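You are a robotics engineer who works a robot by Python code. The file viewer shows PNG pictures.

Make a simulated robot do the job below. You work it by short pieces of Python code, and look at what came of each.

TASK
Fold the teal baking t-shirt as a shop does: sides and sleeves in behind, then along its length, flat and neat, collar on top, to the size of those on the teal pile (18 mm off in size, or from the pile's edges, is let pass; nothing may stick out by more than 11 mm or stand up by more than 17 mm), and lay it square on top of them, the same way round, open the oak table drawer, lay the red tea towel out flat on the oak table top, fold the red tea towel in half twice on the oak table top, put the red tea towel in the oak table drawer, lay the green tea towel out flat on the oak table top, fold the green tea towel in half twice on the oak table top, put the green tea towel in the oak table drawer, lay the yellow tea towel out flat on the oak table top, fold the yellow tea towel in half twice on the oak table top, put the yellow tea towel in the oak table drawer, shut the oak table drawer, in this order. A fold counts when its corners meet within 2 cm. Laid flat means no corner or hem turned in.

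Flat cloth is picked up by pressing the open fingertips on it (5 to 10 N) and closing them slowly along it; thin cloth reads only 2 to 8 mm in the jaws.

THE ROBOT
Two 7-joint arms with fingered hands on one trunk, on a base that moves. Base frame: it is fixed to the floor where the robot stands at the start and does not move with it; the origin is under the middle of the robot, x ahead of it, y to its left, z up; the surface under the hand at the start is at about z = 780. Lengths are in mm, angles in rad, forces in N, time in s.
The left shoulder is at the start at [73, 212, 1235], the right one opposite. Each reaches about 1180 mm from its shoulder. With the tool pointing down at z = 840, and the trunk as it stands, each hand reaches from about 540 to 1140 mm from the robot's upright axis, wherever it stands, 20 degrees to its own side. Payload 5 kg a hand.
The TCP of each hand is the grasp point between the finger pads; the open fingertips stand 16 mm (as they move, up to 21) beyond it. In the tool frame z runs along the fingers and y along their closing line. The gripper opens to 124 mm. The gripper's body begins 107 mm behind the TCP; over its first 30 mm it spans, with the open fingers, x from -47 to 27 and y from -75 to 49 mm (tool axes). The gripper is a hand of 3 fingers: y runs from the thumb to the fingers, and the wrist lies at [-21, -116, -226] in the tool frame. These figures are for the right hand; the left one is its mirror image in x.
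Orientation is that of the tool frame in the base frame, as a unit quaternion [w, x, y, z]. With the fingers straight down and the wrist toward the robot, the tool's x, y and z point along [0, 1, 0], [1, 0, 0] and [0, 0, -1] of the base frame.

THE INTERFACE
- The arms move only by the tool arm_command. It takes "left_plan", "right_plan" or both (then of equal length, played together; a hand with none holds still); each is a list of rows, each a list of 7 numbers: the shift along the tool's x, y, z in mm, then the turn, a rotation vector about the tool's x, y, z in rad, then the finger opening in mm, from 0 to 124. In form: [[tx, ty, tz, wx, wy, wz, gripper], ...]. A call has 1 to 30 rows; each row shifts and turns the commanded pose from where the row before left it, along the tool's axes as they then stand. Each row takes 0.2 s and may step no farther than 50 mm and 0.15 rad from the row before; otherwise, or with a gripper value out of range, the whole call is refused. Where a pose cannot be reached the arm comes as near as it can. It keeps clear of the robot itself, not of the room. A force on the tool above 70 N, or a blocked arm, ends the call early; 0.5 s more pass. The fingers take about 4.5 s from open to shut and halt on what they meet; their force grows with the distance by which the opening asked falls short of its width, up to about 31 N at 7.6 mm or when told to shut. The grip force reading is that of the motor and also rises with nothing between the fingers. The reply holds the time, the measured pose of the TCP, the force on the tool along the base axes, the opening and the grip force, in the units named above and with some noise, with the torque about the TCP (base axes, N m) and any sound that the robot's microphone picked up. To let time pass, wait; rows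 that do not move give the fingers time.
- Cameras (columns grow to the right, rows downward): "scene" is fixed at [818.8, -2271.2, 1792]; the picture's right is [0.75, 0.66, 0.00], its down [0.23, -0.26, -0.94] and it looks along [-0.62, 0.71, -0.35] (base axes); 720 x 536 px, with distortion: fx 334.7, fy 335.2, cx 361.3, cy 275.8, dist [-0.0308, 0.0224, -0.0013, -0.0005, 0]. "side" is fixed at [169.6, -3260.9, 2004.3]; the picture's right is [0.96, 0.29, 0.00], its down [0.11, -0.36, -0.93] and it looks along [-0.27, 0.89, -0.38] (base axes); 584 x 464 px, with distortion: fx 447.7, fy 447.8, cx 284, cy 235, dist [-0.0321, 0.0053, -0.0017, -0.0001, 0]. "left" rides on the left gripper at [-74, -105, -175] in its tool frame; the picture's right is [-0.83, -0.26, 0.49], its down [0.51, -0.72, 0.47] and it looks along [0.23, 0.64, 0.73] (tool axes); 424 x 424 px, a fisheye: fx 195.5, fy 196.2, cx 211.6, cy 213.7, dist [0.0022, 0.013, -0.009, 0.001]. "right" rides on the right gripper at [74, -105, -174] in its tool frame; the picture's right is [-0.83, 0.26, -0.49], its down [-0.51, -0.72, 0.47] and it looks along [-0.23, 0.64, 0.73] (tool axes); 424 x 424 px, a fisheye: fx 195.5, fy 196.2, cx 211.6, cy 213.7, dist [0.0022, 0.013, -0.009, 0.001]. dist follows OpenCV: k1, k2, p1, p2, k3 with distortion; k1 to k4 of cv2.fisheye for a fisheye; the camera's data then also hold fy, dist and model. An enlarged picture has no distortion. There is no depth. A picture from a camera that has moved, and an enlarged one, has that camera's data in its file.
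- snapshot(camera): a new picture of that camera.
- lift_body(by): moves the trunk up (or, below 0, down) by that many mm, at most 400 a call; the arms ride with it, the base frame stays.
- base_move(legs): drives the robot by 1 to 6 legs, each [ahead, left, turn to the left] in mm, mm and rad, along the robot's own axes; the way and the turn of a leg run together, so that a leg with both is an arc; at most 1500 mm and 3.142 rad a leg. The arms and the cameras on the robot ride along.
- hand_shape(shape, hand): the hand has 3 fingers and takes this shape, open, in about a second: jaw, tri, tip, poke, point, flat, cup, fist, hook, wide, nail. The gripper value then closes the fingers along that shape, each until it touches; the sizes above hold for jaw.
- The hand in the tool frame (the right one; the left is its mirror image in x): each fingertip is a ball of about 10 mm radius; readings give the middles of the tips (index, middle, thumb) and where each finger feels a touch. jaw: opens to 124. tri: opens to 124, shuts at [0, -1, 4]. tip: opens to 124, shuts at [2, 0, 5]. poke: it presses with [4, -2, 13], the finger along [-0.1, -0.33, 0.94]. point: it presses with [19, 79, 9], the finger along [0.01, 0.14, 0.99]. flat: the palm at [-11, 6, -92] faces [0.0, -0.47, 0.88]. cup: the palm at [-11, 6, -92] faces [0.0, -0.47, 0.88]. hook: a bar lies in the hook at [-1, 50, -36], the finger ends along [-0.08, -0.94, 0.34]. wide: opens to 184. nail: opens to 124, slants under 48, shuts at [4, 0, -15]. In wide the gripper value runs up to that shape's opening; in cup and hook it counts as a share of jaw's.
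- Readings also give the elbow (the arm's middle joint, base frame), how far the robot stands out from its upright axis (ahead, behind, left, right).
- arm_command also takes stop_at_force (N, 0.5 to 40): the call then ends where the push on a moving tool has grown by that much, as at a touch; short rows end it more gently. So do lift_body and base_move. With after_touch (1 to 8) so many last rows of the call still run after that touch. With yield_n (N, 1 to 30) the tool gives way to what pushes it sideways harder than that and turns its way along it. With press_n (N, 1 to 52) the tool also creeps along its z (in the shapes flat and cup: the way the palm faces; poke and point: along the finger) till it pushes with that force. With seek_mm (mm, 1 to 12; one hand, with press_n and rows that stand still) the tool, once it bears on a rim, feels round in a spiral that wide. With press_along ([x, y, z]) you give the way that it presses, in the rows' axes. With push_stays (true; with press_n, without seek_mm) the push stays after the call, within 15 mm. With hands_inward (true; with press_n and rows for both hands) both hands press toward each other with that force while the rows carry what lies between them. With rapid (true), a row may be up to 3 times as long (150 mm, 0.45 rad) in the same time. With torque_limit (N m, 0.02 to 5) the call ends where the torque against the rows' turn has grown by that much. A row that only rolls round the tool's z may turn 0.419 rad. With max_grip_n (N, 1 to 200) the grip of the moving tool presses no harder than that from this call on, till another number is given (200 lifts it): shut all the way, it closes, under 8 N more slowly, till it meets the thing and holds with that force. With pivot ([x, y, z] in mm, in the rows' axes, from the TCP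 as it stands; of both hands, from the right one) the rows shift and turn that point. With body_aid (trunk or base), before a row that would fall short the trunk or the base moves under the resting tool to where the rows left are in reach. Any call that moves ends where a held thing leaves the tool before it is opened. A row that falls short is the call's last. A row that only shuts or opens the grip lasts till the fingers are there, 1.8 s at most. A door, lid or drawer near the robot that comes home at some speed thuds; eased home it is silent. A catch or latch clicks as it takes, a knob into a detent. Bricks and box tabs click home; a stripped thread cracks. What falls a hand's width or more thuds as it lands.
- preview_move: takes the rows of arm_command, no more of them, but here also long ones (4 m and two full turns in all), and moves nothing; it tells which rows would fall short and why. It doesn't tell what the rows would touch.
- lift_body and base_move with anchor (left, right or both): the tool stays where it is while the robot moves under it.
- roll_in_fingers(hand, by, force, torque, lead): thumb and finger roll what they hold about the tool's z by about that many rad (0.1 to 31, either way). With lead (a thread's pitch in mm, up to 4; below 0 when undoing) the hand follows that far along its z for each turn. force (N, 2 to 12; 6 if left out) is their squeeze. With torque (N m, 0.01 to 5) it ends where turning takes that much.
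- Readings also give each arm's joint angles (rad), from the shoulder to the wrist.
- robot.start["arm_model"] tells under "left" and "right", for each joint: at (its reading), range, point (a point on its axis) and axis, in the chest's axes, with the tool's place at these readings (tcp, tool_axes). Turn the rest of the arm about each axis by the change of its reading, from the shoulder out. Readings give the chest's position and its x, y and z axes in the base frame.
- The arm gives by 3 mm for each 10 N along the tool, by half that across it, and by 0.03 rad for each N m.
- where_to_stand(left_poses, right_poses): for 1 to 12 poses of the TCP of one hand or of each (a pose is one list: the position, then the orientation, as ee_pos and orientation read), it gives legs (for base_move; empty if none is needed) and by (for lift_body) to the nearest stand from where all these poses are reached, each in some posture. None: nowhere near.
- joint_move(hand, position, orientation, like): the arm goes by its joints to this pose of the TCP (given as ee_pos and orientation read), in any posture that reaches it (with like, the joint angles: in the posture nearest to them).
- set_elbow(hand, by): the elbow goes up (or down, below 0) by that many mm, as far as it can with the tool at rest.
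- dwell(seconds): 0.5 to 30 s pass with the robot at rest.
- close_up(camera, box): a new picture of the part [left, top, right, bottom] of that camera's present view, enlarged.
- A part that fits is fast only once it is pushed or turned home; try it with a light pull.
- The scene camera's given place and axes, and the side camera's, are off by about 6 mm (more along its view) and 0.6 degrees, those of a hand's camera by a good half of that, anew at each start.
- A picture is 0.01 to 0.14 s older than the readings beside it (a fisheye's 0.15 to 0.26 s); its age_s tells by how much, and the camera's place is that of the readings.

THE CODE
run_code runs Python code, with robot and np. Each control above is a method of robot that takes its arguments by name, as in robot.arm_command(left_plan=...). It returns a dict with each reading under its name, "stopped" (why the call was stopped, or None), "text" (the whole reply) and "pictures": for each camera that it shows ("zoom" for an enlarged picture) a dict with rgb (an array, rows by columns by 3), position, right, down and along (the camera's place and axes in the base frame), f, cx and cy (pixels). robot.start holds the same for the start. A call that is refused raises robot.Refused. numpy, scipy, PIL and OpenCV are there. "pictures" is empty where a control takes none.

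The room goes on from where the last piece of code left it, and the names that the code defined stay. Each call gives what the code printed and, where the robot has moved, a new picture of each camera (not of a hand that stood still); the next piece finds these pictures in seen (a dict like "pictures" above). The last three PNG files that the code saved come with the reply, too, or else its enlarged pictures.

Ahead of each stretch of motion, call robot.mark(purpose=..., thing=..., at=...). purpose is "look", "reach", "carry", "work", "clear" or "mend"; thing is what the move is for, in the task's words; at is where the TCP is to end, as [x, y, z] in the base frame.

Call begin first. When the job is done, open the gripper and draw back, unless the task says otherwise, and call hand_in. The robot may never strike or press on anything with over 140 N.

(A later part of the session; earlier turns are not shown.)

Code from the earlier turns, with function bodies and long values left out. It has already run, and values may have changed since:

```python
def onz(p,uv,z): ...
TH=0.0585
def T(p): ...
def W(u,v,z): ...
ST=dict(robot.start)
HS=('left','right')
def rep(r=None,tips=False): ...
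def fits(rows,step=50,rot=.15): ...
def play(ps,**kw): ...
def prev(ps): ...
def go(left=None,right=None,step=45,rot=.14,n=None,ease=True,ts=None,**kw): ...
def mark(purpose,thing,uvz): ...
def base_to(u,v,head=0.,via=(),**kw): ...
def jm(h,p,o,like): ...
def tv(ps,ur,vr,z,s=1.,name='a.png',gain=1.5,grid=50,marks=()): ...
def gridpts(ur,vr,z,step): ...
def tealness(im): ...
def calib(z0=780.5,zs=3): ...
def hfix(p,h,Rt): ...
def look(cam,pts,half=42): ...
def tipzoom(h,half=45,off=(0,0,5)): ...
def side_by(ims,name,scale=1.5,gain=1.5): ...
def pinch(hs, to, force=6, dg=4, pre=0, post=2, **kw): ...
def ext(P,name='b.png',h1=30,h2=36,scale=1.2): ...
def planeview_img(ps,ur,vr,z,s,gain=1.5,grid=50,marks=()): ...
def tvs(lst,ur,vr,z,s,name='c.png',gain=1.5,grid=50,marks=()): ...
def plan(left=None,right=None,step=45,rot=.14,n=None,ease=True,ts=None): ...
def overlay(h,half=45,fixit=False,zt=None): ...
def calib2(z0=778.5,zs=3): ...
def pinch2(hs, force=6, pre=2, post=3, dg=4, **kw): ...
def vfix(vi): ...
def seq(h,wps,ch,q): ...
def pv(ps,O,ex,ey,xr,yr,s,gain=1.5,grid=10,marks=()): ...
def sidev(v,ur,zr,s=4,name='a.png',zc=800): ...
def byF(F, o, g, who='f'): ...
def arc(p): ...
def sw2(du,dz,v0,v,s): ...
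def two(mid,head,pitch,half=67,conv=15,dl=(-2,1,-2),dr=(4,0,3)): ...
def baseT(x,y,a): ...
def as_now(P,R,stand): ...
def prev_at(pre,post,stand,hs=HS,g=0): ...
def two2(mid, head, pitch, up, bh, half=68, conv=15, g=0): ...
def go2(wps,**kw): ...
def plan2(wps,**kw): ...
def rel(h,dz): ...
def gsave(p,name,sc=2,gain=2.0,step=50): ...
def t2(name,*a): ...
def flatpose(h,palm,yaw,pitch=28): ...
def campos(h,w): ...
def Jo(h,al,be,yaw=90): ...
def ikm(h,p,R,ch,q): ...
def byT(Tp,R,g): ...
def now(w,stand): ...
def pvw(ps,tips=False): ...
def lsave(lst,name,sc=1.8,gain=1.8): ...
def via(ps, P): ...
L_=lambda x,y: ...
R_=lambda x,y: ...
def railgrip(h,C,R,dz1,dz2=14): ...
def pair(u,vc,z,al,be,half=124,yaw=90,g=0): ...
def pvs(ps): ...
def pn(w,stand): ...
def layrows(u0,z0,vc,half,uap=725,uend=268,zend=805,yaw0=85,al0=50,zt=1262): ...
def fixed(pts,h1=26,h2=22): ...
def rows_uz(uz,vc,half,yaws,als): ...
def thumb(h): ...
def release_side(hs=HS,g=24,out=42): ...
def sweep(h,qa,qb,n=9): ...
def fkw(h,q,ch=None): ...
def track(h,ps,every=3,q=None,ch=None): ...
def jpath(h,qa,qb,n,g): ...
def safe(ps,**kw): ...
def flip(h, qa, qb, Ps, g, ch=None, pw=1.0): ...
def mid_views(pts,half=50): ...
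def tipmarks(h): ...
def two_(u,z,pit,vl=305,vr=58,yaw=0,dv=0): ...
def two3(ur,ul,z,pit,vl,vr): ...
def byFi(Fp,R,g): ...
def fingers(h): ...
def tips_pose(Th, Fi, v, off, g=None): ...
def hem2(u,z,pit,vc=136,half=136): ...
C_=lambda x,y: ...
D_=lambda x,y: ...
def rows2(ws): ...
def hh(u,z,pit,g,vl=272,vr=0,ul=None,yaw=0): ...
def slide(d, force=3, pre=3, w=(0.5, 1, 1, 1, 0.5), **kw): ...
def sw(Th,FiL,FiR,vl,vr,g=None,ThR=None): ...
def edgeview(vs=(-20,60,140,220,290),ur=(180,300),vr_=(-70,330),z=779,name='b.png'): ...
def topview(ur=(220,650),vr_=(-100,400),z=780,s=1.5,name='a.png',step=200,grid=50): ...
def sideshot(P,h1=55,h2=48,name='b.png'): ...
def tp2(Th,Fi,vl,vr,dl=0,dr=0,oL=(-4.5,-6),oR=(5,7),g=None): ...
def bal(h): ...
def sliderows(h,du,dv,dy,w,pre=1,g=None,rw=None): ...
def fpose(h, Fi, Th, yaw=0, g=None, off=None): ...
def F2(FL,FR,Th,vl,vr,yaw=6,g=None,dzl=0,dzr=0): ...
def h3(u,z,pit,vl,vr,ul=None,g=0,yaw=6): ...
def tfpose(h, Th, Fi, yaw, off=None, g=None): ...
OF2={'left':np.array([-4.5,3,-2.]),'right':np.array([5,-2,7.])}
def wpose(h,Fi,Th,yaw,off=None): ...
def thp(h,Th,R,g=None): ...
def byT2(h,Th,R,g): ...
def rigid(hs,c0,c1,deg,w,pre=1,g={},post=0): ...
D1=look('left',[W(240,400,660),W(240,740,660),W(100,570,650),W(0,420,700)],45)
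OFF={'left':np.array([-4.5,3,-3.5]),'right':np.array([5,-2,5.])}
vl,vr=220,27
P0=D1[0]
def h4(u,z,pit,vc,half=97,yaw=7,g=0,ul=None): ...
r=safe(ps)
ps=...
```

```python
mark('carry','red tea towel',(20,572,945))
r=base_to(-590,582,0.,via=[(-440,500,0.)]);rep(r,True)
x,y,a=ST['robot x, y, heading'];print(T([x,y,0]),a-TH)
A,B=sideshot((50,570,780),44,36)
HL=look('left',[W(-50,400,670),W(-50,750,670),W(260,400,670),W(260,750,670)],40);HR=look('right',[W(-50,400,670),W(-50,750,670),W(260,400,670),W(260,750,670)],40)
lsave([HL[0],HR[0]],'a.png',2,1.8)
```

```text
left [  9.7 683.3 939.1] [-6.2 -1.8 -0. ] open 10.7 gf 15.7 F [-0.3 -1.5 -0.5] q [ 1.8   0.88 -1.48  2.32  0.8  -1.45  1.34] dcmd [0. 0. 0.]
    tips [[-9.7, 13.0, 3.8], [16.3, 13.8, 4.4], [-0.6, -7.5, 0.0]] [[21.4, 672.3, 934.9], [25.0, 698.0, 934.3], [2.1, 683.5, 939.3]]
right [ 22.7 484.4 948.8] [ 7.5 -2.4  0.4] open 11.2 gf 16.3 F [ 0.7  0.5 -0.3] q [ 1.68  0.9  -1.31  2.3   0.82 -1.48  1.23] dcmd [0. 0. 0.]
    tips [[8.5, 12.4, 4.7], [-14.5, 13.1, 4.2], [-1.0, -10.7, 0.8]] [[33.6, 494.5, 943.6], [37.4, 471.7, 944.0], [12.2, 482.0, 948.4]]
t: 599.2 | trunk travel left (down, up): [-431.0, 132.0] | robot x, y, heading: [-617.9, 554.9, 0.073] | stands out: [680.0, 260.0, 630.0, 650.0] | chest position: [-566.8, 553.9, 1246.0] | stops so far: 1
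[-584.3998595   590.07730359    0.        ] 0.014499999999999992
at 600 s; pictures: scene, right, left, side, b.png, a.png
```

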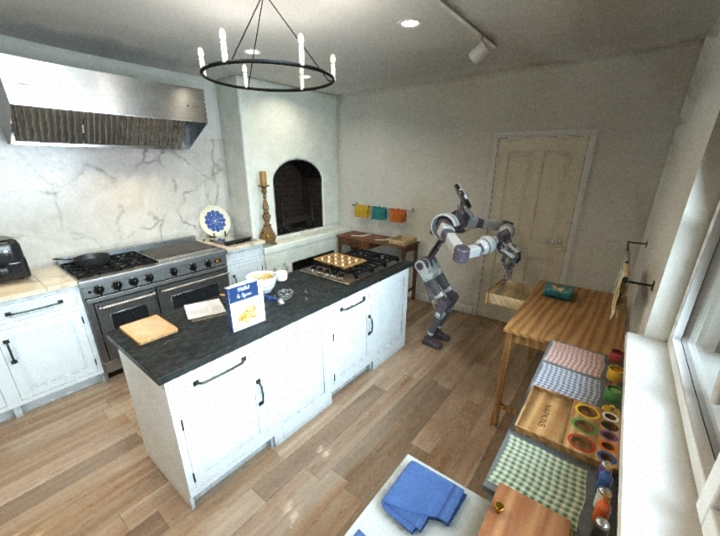

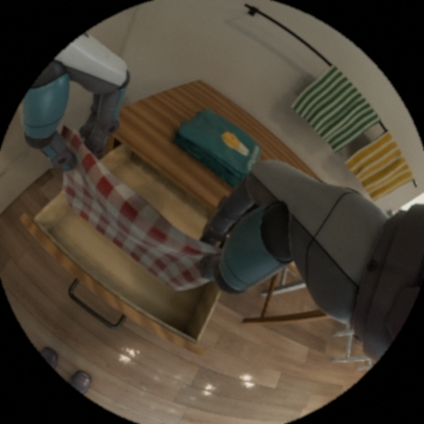

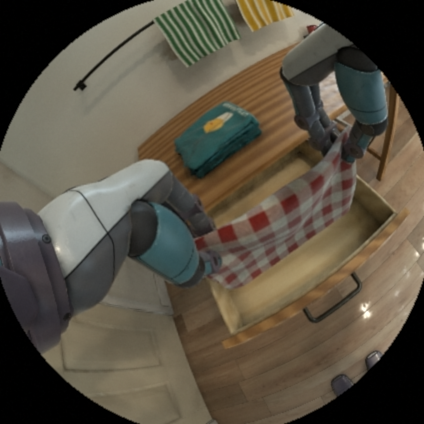

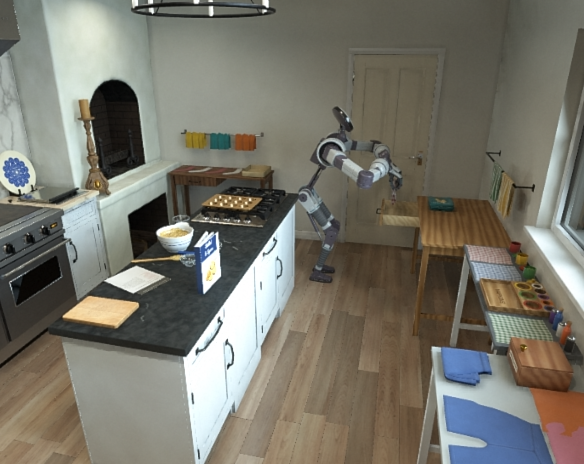

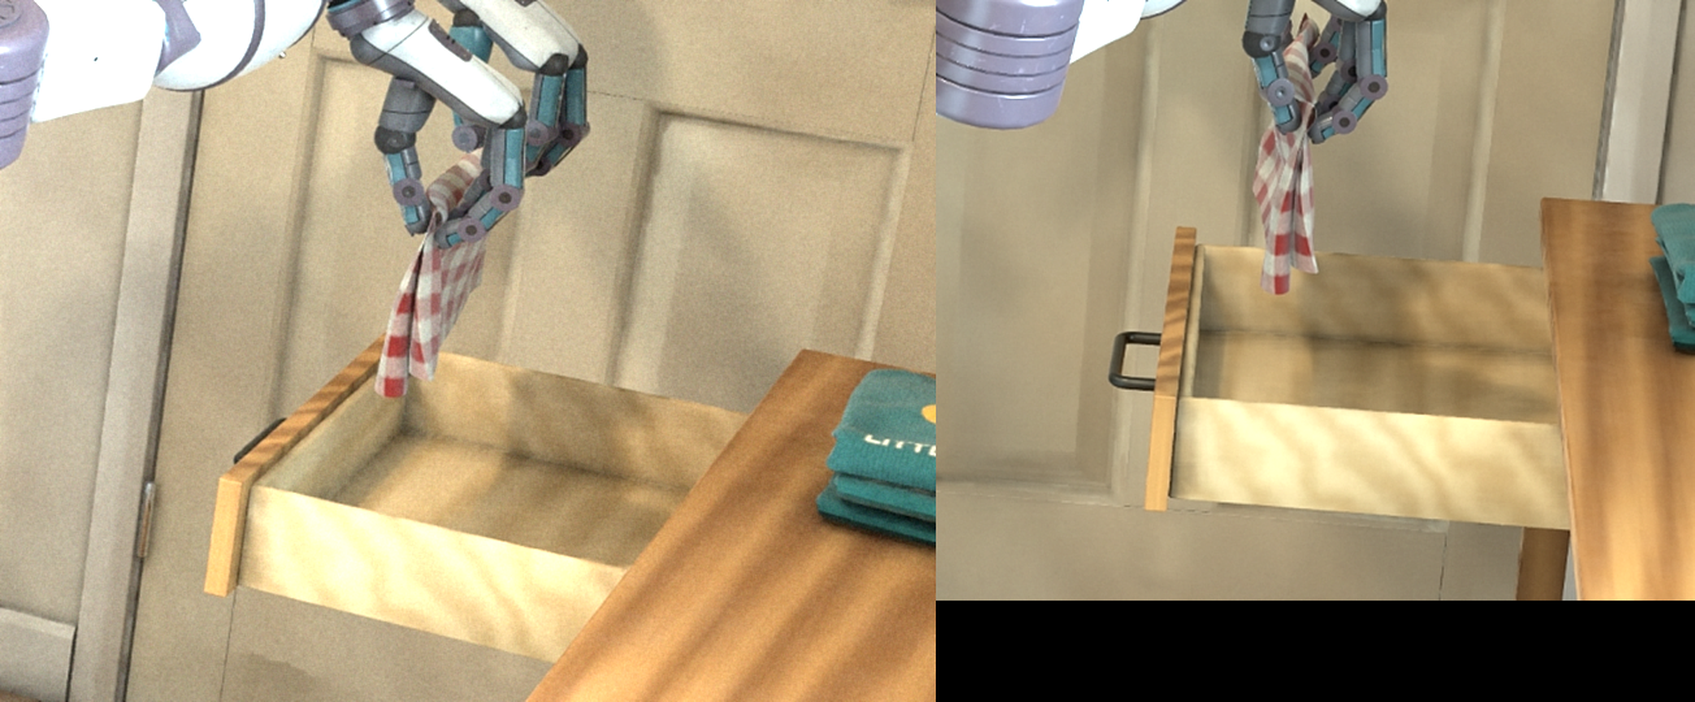

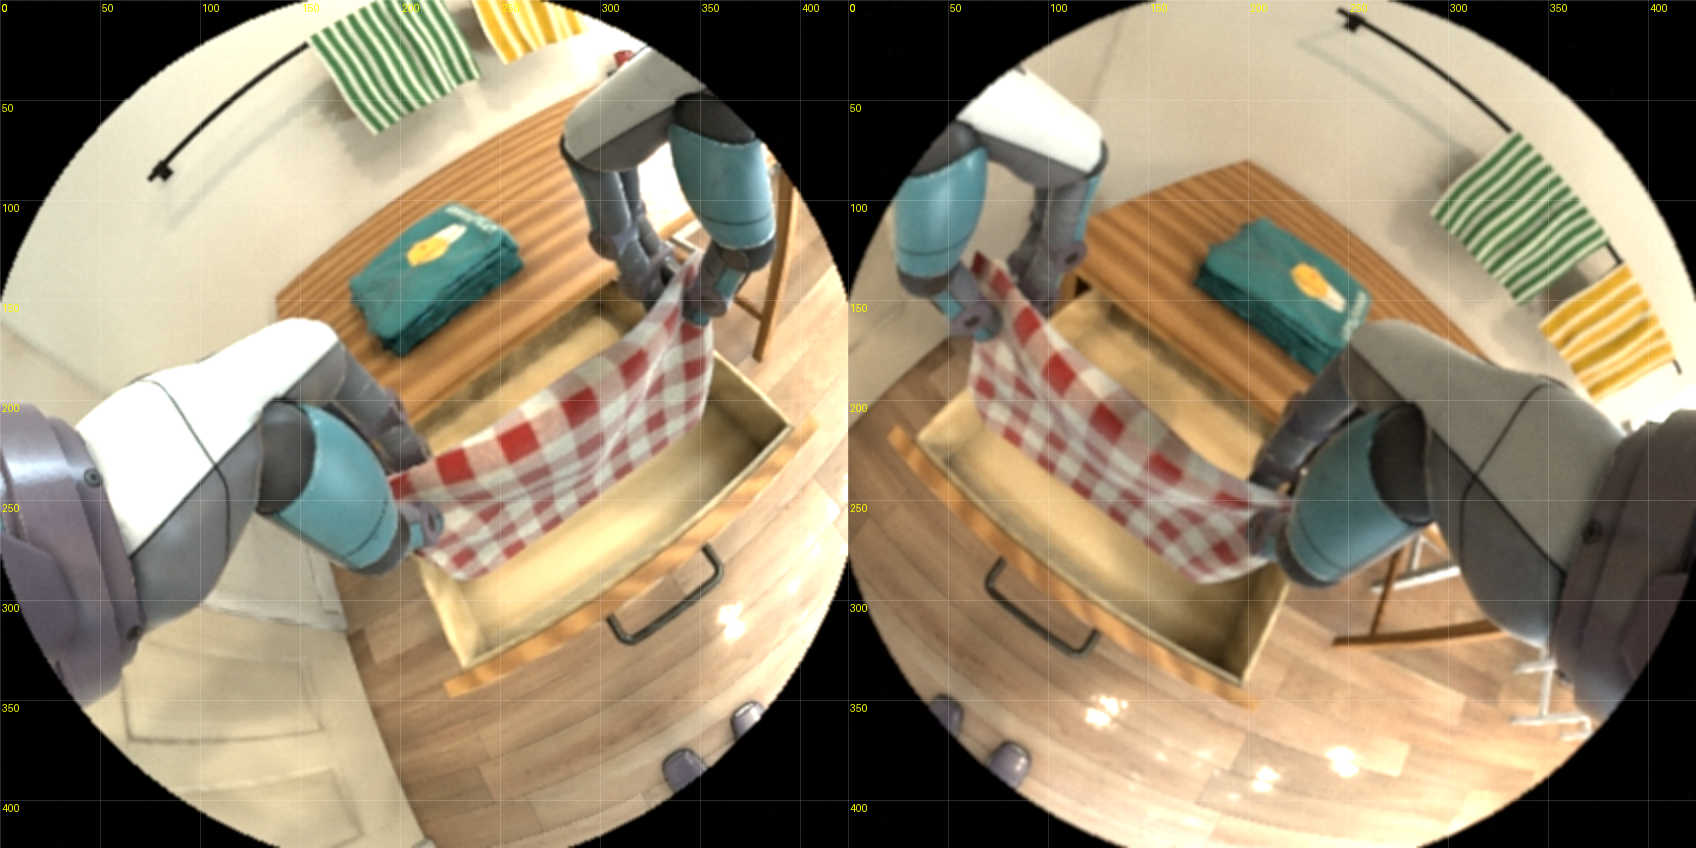

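```python
a=lambda x,y:(A,(x/1.3,y/1.3));b=lambda x,y:(B,((x-936)/1.3,y/1.3));l=lambda x,y:(HL[0],(x/2,y/2));rr=lambda x,y:(HR[0],((x-848)/2,y/2))
t2('floor front-left',a(401,435),b(1197,332),l(487,642),rr(948,440))
t2('floor front-left (fixed)',a(401,435),b(1197,332))
t2('floor front-right',l(752,444),rr(1215,645))
t2('top front-right',l(788,428),rr(1243,680),a(262,485),b(1183,397))
t2('top front-left',l(468,666),rr(922,440),b(1200,246))
t2('bottom outer front-right',a(238,583),b(1171,497))
t2('long edge',a(390,396),b(1276,293));t2('short edge',a(424,379),b(1310,272))
```

```text
floor front-left [-37.5 774.9 664.1] [13.1, 13.7, 2.5, 25.9]
floor front-left (fixed) [-50.7 776.6 659.2] [1.1, 1.1]
floor front-right [-21.7 375.1 653. ] [8.0, 8.0]
top front-right [-52.3 368.6 740.8] [8.7, 9.3, 1.4, 1.8]
top front-left [-53.  772.5 740.4] [8.4, 10.1, 1.9]
bottom outer front-right [-56.7 360.7 658.1] [0.4, 0.4]
long edge [ 11.3 460.9 803.8] [0.3, 0.3]
short edge [ 36.3 453.2 826.2] [0.5, 0.5]
at 600 s; pictures: none, as the robot has not moved
```

```python
mark('carry','red tea towel',(62,575,760))
vc=575
def h5(u,z,pit,vc,half=96,yaw=7,g=0,ul=None): return dict(left=(((u if ul is None else ul)-4.5,vc+half+3,z+2),(-yaw,pit,0),g),right=((u+5,vc-half-2,z+9),(yaw,pit,0),g))
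ps=plan2([h5(-10,870,-5,vc),h5(-18,815,-8,vc)],n=6)
q=rows2([h5(u,z,p,vc) for u,z,p in((-12,806,-9),(2,799,-10),(18,791,-11),(34,781,-12),(49,770,-13),(60,760,-14))])
ps={h:ps[h]+q[h] for h in HS}
r=safe(ps);rep(r,True)
A,B=sideshot((40,570,720),26,20)
l_=robot.snapshot(camera='left')['pictures']['left'];r_=robot.snapshot(camera='right')['pictures']['right'];lsave([l_,r_],'a.png',2,1.8)
```

```text
12: every row is in reach
left [ 55.3 673.6 762.1] [ -6.9 -14.2   0.1] open 10.7 gf 15.8 F [-0.4 -0.3 -1.1] q [ 1.65  0.74 -1.58  1.95  0.81 -1.26  1.19] dcmd [-0.2 -0.4  0.1]
    tips [[-9.7, 12.7, 4.5], [16.3, 13.8, 4.4], [-0.7, -8.9, 0.9]] [[65.2, 662.6, 754.6], [69.5, 688.3, 754.5], [46.4, 674.0, 763.4]]
right [ 64.8 478.  769.4] [  7.4 -13.9  -0. ] open 11.2 gf 16.0 F [ 0.3 -0.5  0. ] q [ 1.53  0.8  -1.42  1.96  0.8  -1.3   1.1 ] dcmd [-0.2  1.   0.4]
    tips [[8.5, 12.4, 4.7], [-14.5, 13.1, 4.2], [-1.0, -10.7, 0.8]] [[74.5, 487.9, 761.9], [78.2, 465.2, 762.2], [54.4, 475.7, 771.2]]
t: 602.8 | left joints allow a turn about the tool's z of: [3.84, -1.92] | right joints allow a turn about the tool's z of: [1.92, -3.84] | trunk travel left (down, up): [-431.0, 132.0] | robot x, y, heading: [-617.9, 554.9, 0.073] | stands out: [730.0, 260.0, 580.0, 610.0] | chest position: [-567.1, 554.3, 1246.0] | stops so far: 1
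at 603 s; pictures: scene, right, left, side, b.png, a.png
```

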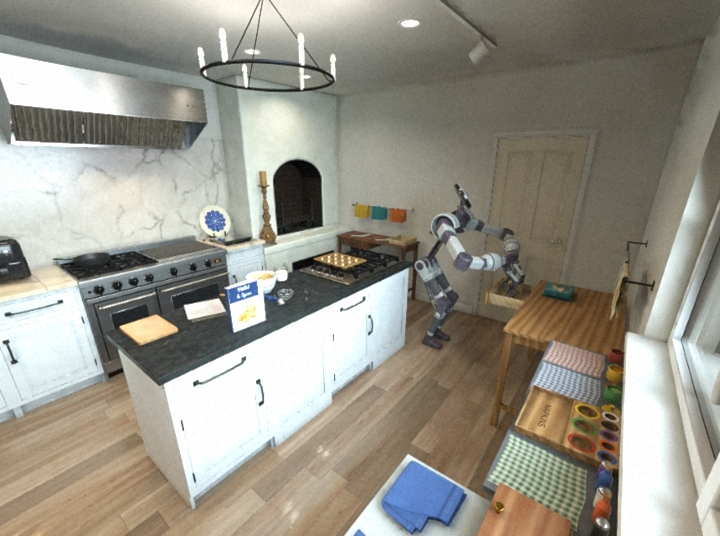

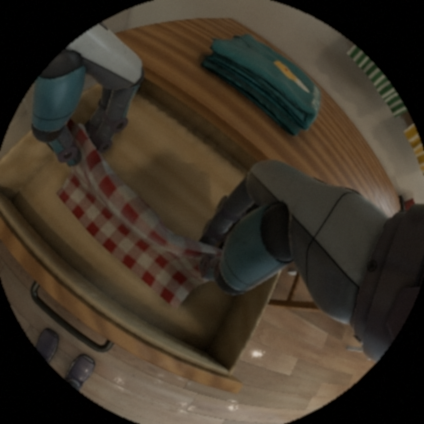

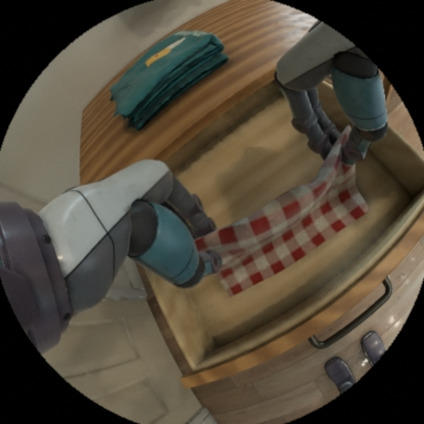

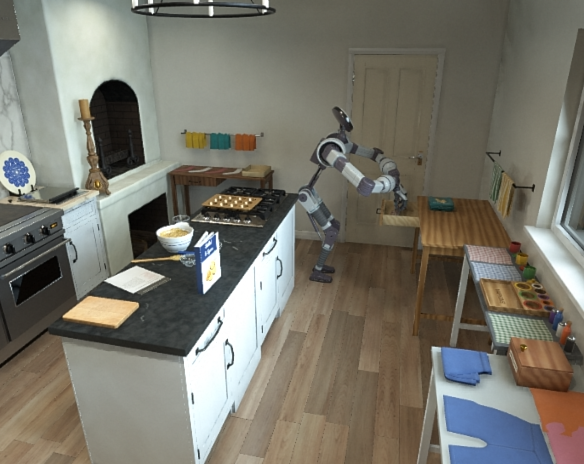

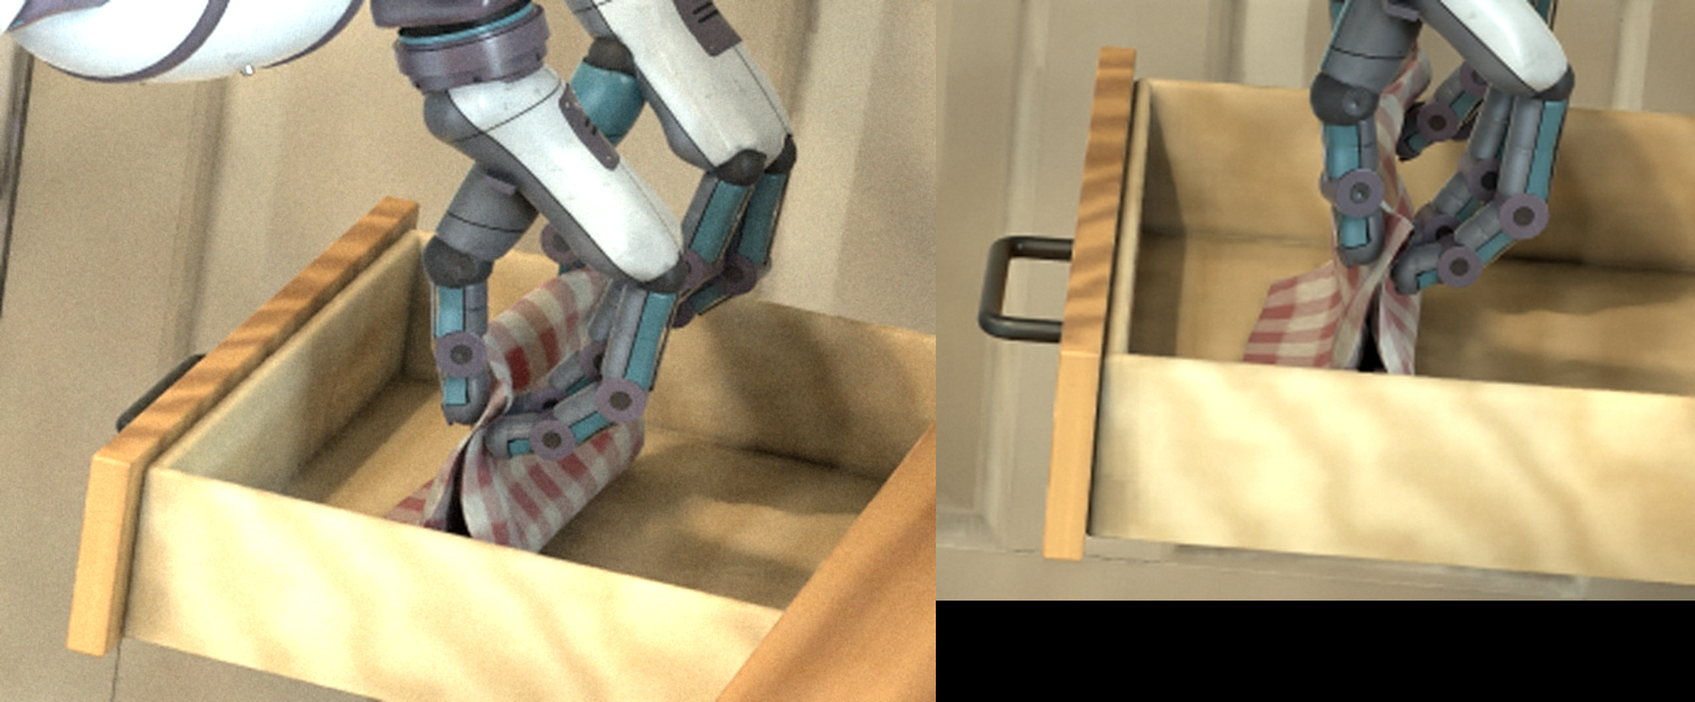

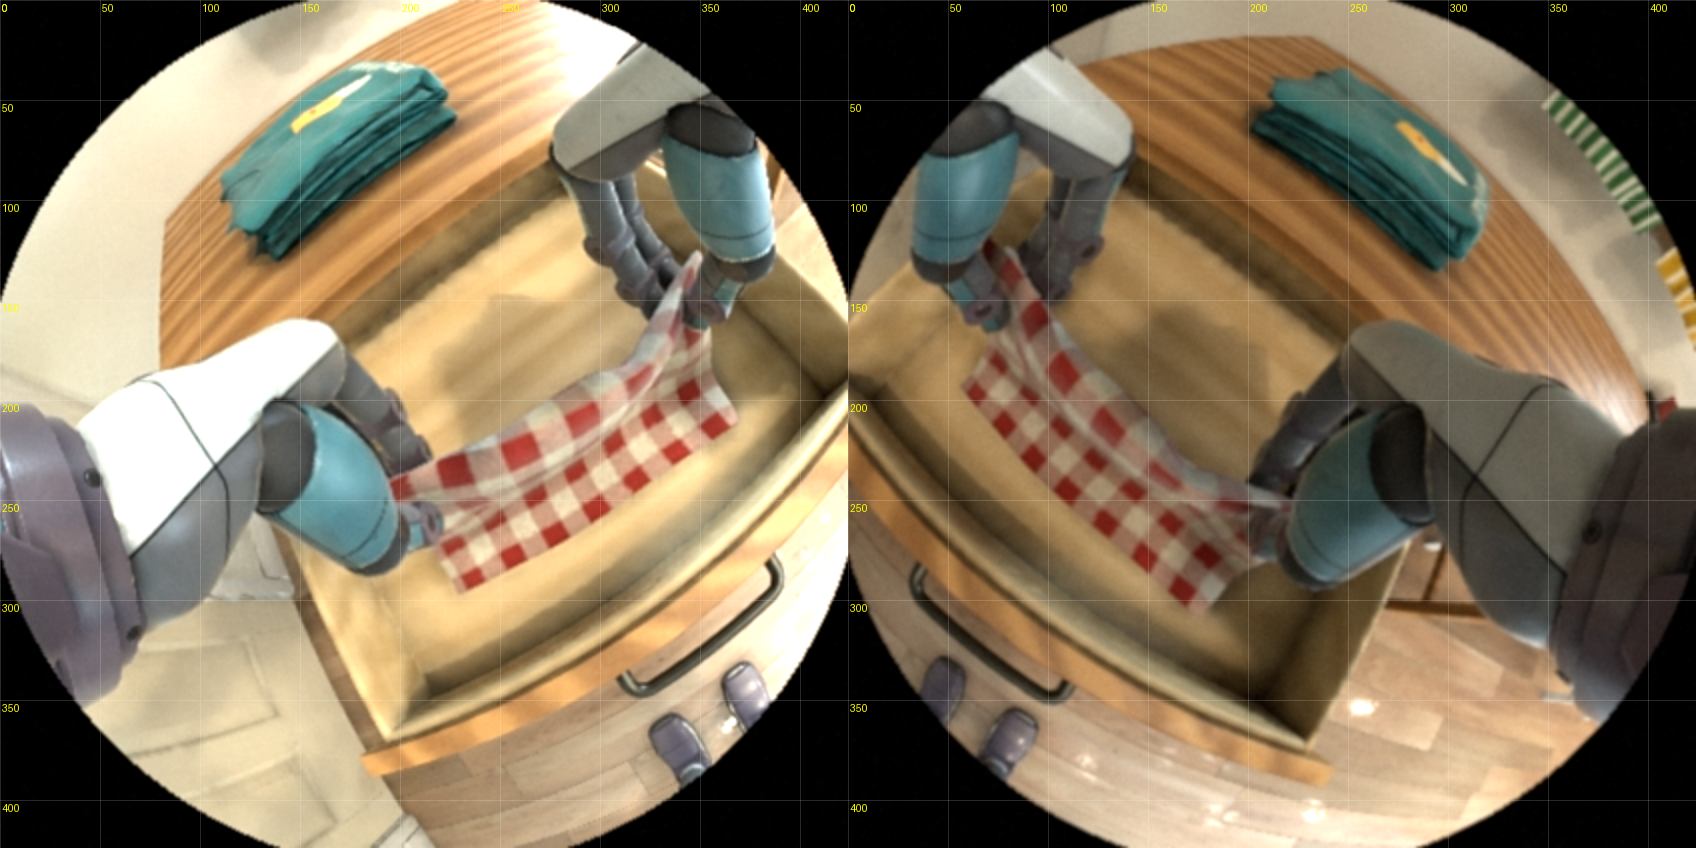

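```python
A,B=sideshot((70,620,690),12,10)
t2('far half low',(A,(0,0)),(B,(0,0))) if 0 else None
```

```text
at 603 s; pictures: b.png
```

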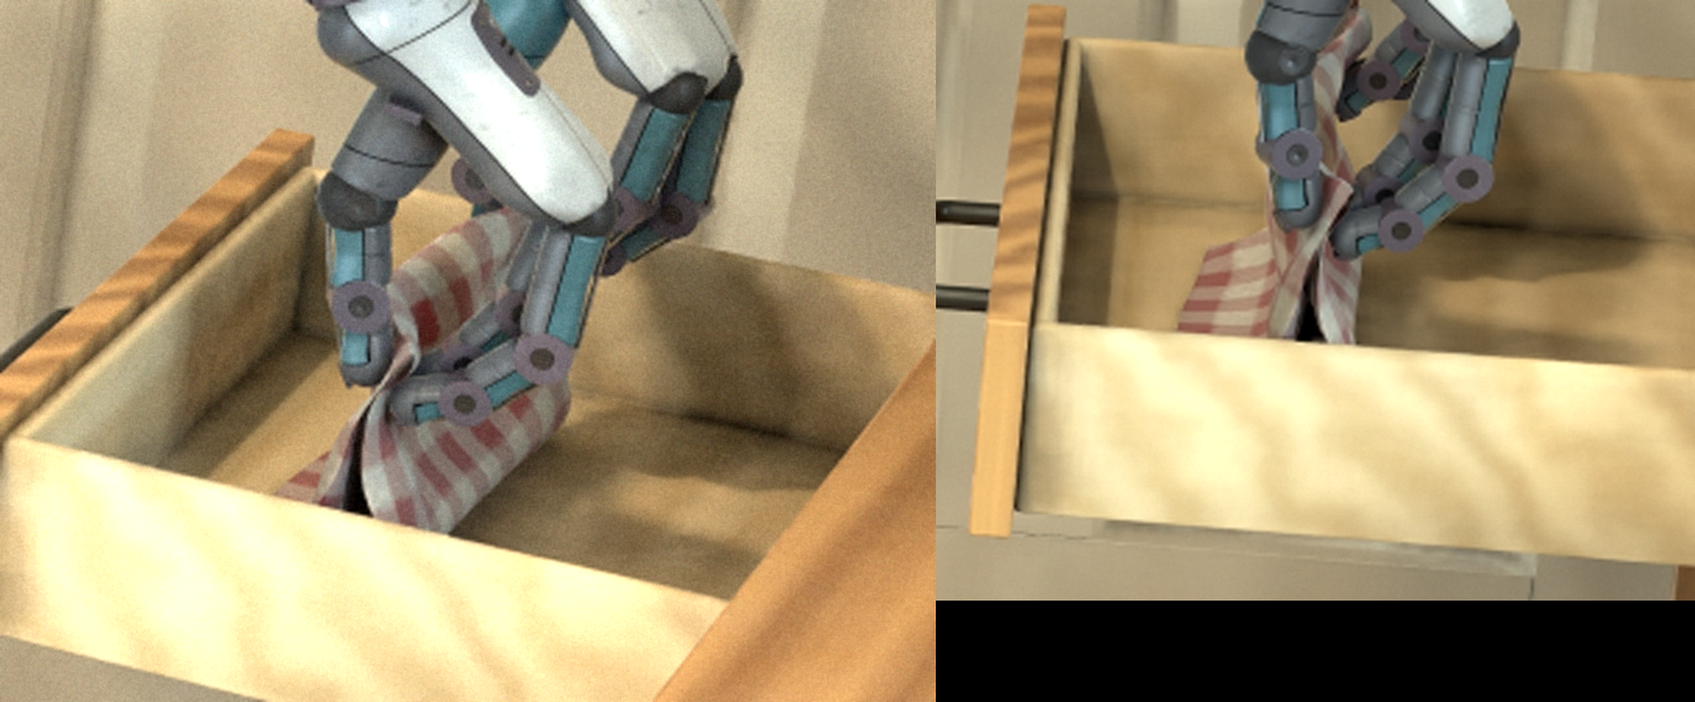

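```python
mark('carry','red tea towel',(132,575,690))
ps=rows2([h5(u,z,p,vc) for u,z,p in((68,756,-14.5),(82,746,-15),(96,733,-16),(109,719,-17),(121,706,-18),(129,697,-18),(132,693,-18))])
r=safe(ps);rep(r,True)
A,B=sideshot((90,600,690),16,13)
pts=[W(0,450,670),W(0,700,670),W(130,450,680),W(130,700,680),W(60,575,670)]
HL=look('left',pts,45);HR=look('right',pts,45);tvs([HL,HR],(-60,240),(400,750),672,2.1,'a.png',2.0,20)
```

```text
7: every row is in reach
left [126.9 674.5 695. ] [ -6.9 -17.8   0.2] open 10.7 gf 15.7 F [-0.5 -0.8 -0.6] q [ 1.62  0.62 -1.6   1.64  0.9  -1.14  1.03] dcmd [-0.6  0.5  0. ]
    tips [[-9.7, 12.7, 4.5], [16.3, 13.8, 4.4], [-0.7, -8.9, 0.9]] [[136.3, 663.6, 686.8], [140.5, 689.3, 686.6], [118.1, 674.9, 696.9]]
right [136.2 477.6 702.4] [  7.3 -18.    0.2] open 11.2 gf 15.8 F [ 0.4 -0.5  0.3] q [ 1.52  0.68 -1.44  1.64  0.88 -1.19  0.93] dcmd [-0.8  0.6  0.4]
    tips [[8.8, 11.9, 3.6], [-14.5, 13.1, 4.2], [-1.0, -10.7, 0.8]] [[145.2, 487.6, 695.3], [149.1, 464.6, 694.3], [125.9, 475.2, 704.9]]
t: 604.8 | left joints allow a turn about the tool's z of: [3.316, -2.443] | right joints allow a turn about the tool's z of: [2.443, -3.316] | trunk travel left (down, up): [-431.0, 132.0] | robot x, y, heading: [-618.0, 554.9, 0.073] | stands out: [810.0, 260.0, 540.0, 570.0] | chest position: [-568.1, 554.3, 1246.9] | stops so far: 1
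at 605 s; pictures: scene, right, left, side, b.png, a.png
```

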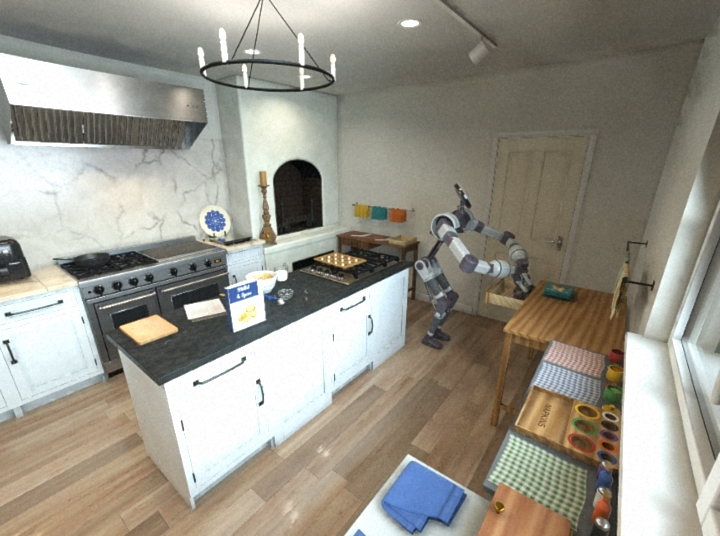

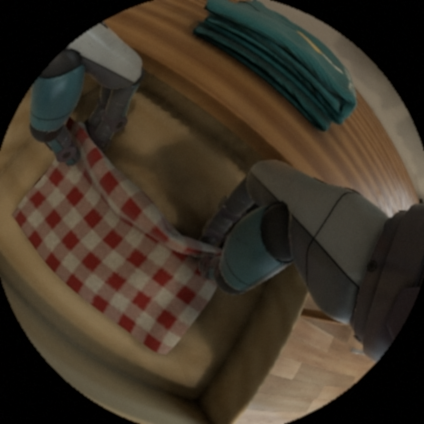

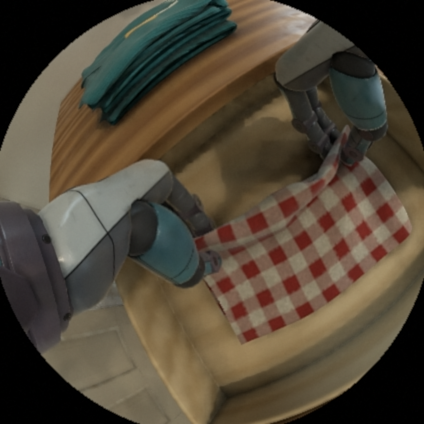

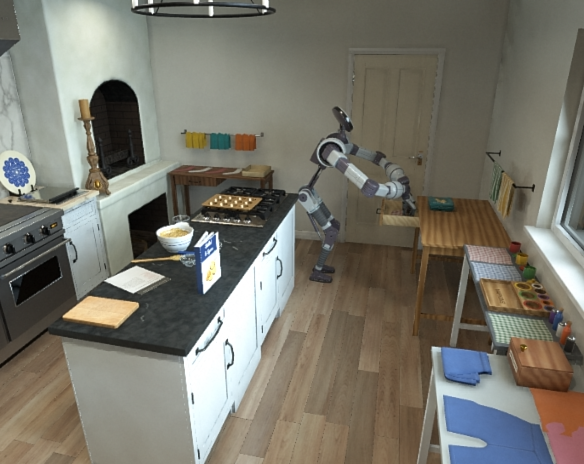

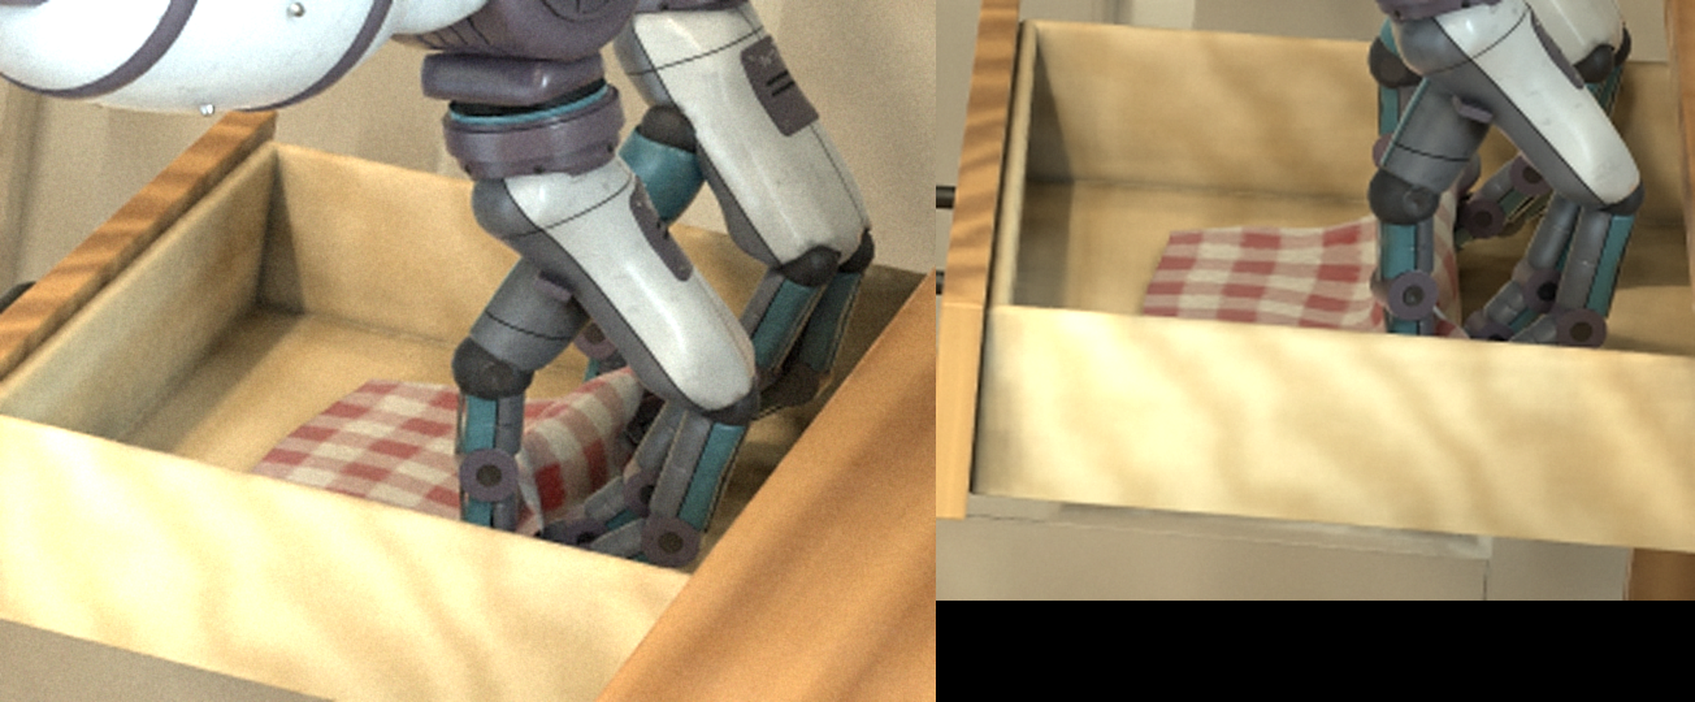

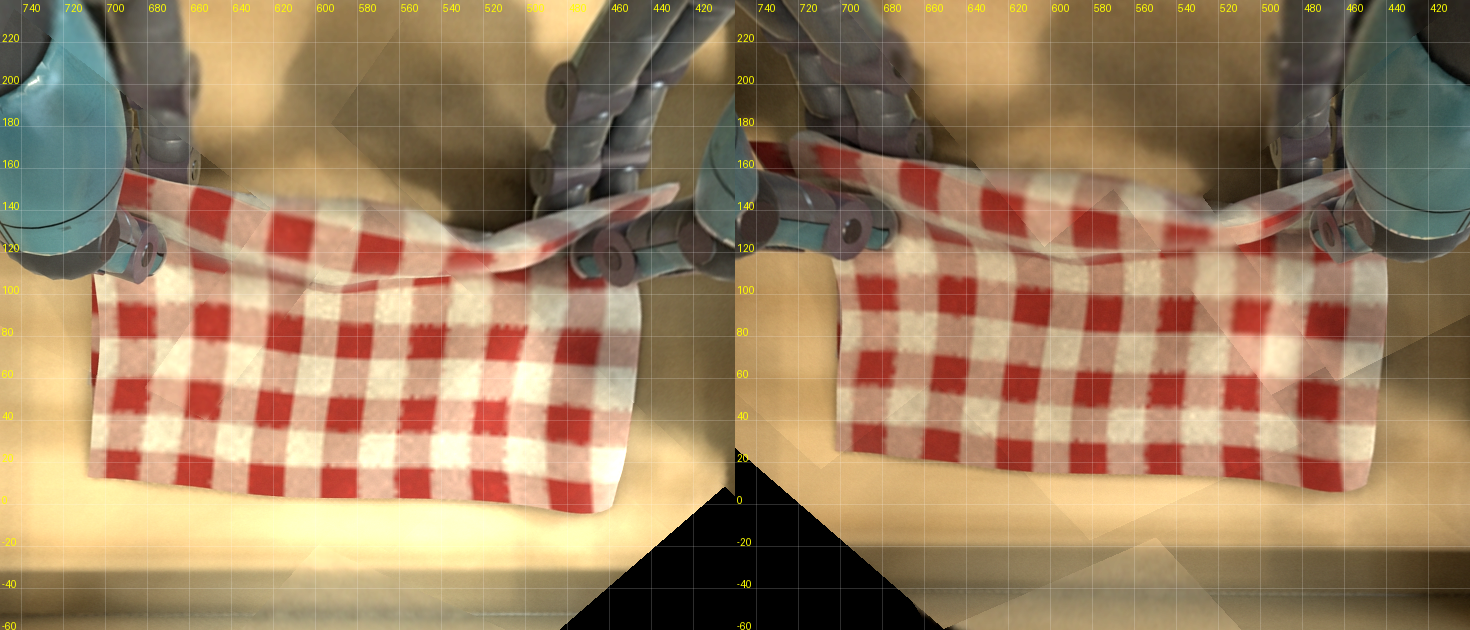

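```python
import inspect,time
rep(None,True);print(OFF,OF2)
FX=topview((-100,300),(380,770),680,2.0,'a.png',step=200)
A,B=sideshot((60,575,690),45,40)
side_by([robot.snapshot(camera='left')['pictures']['left'],robot.snapshot(camera='right')['pictures']['right']],'c.png',2,2)
```

```text
left [126.9 674.5 695. ] [ -6.9 -17.8   0.2] open 10.7 gf 15.7 F [-0.5 -0.8 -0.6] q [ 1.62  0.62 -1.6   1.64  0.9  -1.14  1.03] dcmd [-0.6  0.5  0. ]
    tips [[-9.7, 12.7, 4.5], [16.3, 13.8, 4.4], [-0.7, -8.9, 0.9]] [[136.3, 663.6, 686.8], [140.5, 689.3, 686.6], [118.1, 674.9, 696.9]]
right [136.2 477.6 702.4] [  7.3 -18.    0.2] open 11.2 gf 15.8 F [ 0.4 -0.5  0.3] q [ 1.52  0.68 -1.44  1.64  0.88 -1.19  0.93] dcmd [-0.8  0.6  0.4]
    tips [[8.8, 11.9, 3.6], [-14.5, 13.1, 4.2], [-1.0, -10.7, 0.8]] [[145.2, 487.6, 695.3], [149.1, 464.6, 694.3], [125.9, 475.2, 704.9]]
{'left': array([-4.5,  3. , -3.5]), 'right': array([ 5., -2.,  5.])} {'left': array([-4.5,  3. , -2. ]), 'right': array([ 5., -2.,  7.])}
at 605 s; pictures: a.png, b.png, c.png
```

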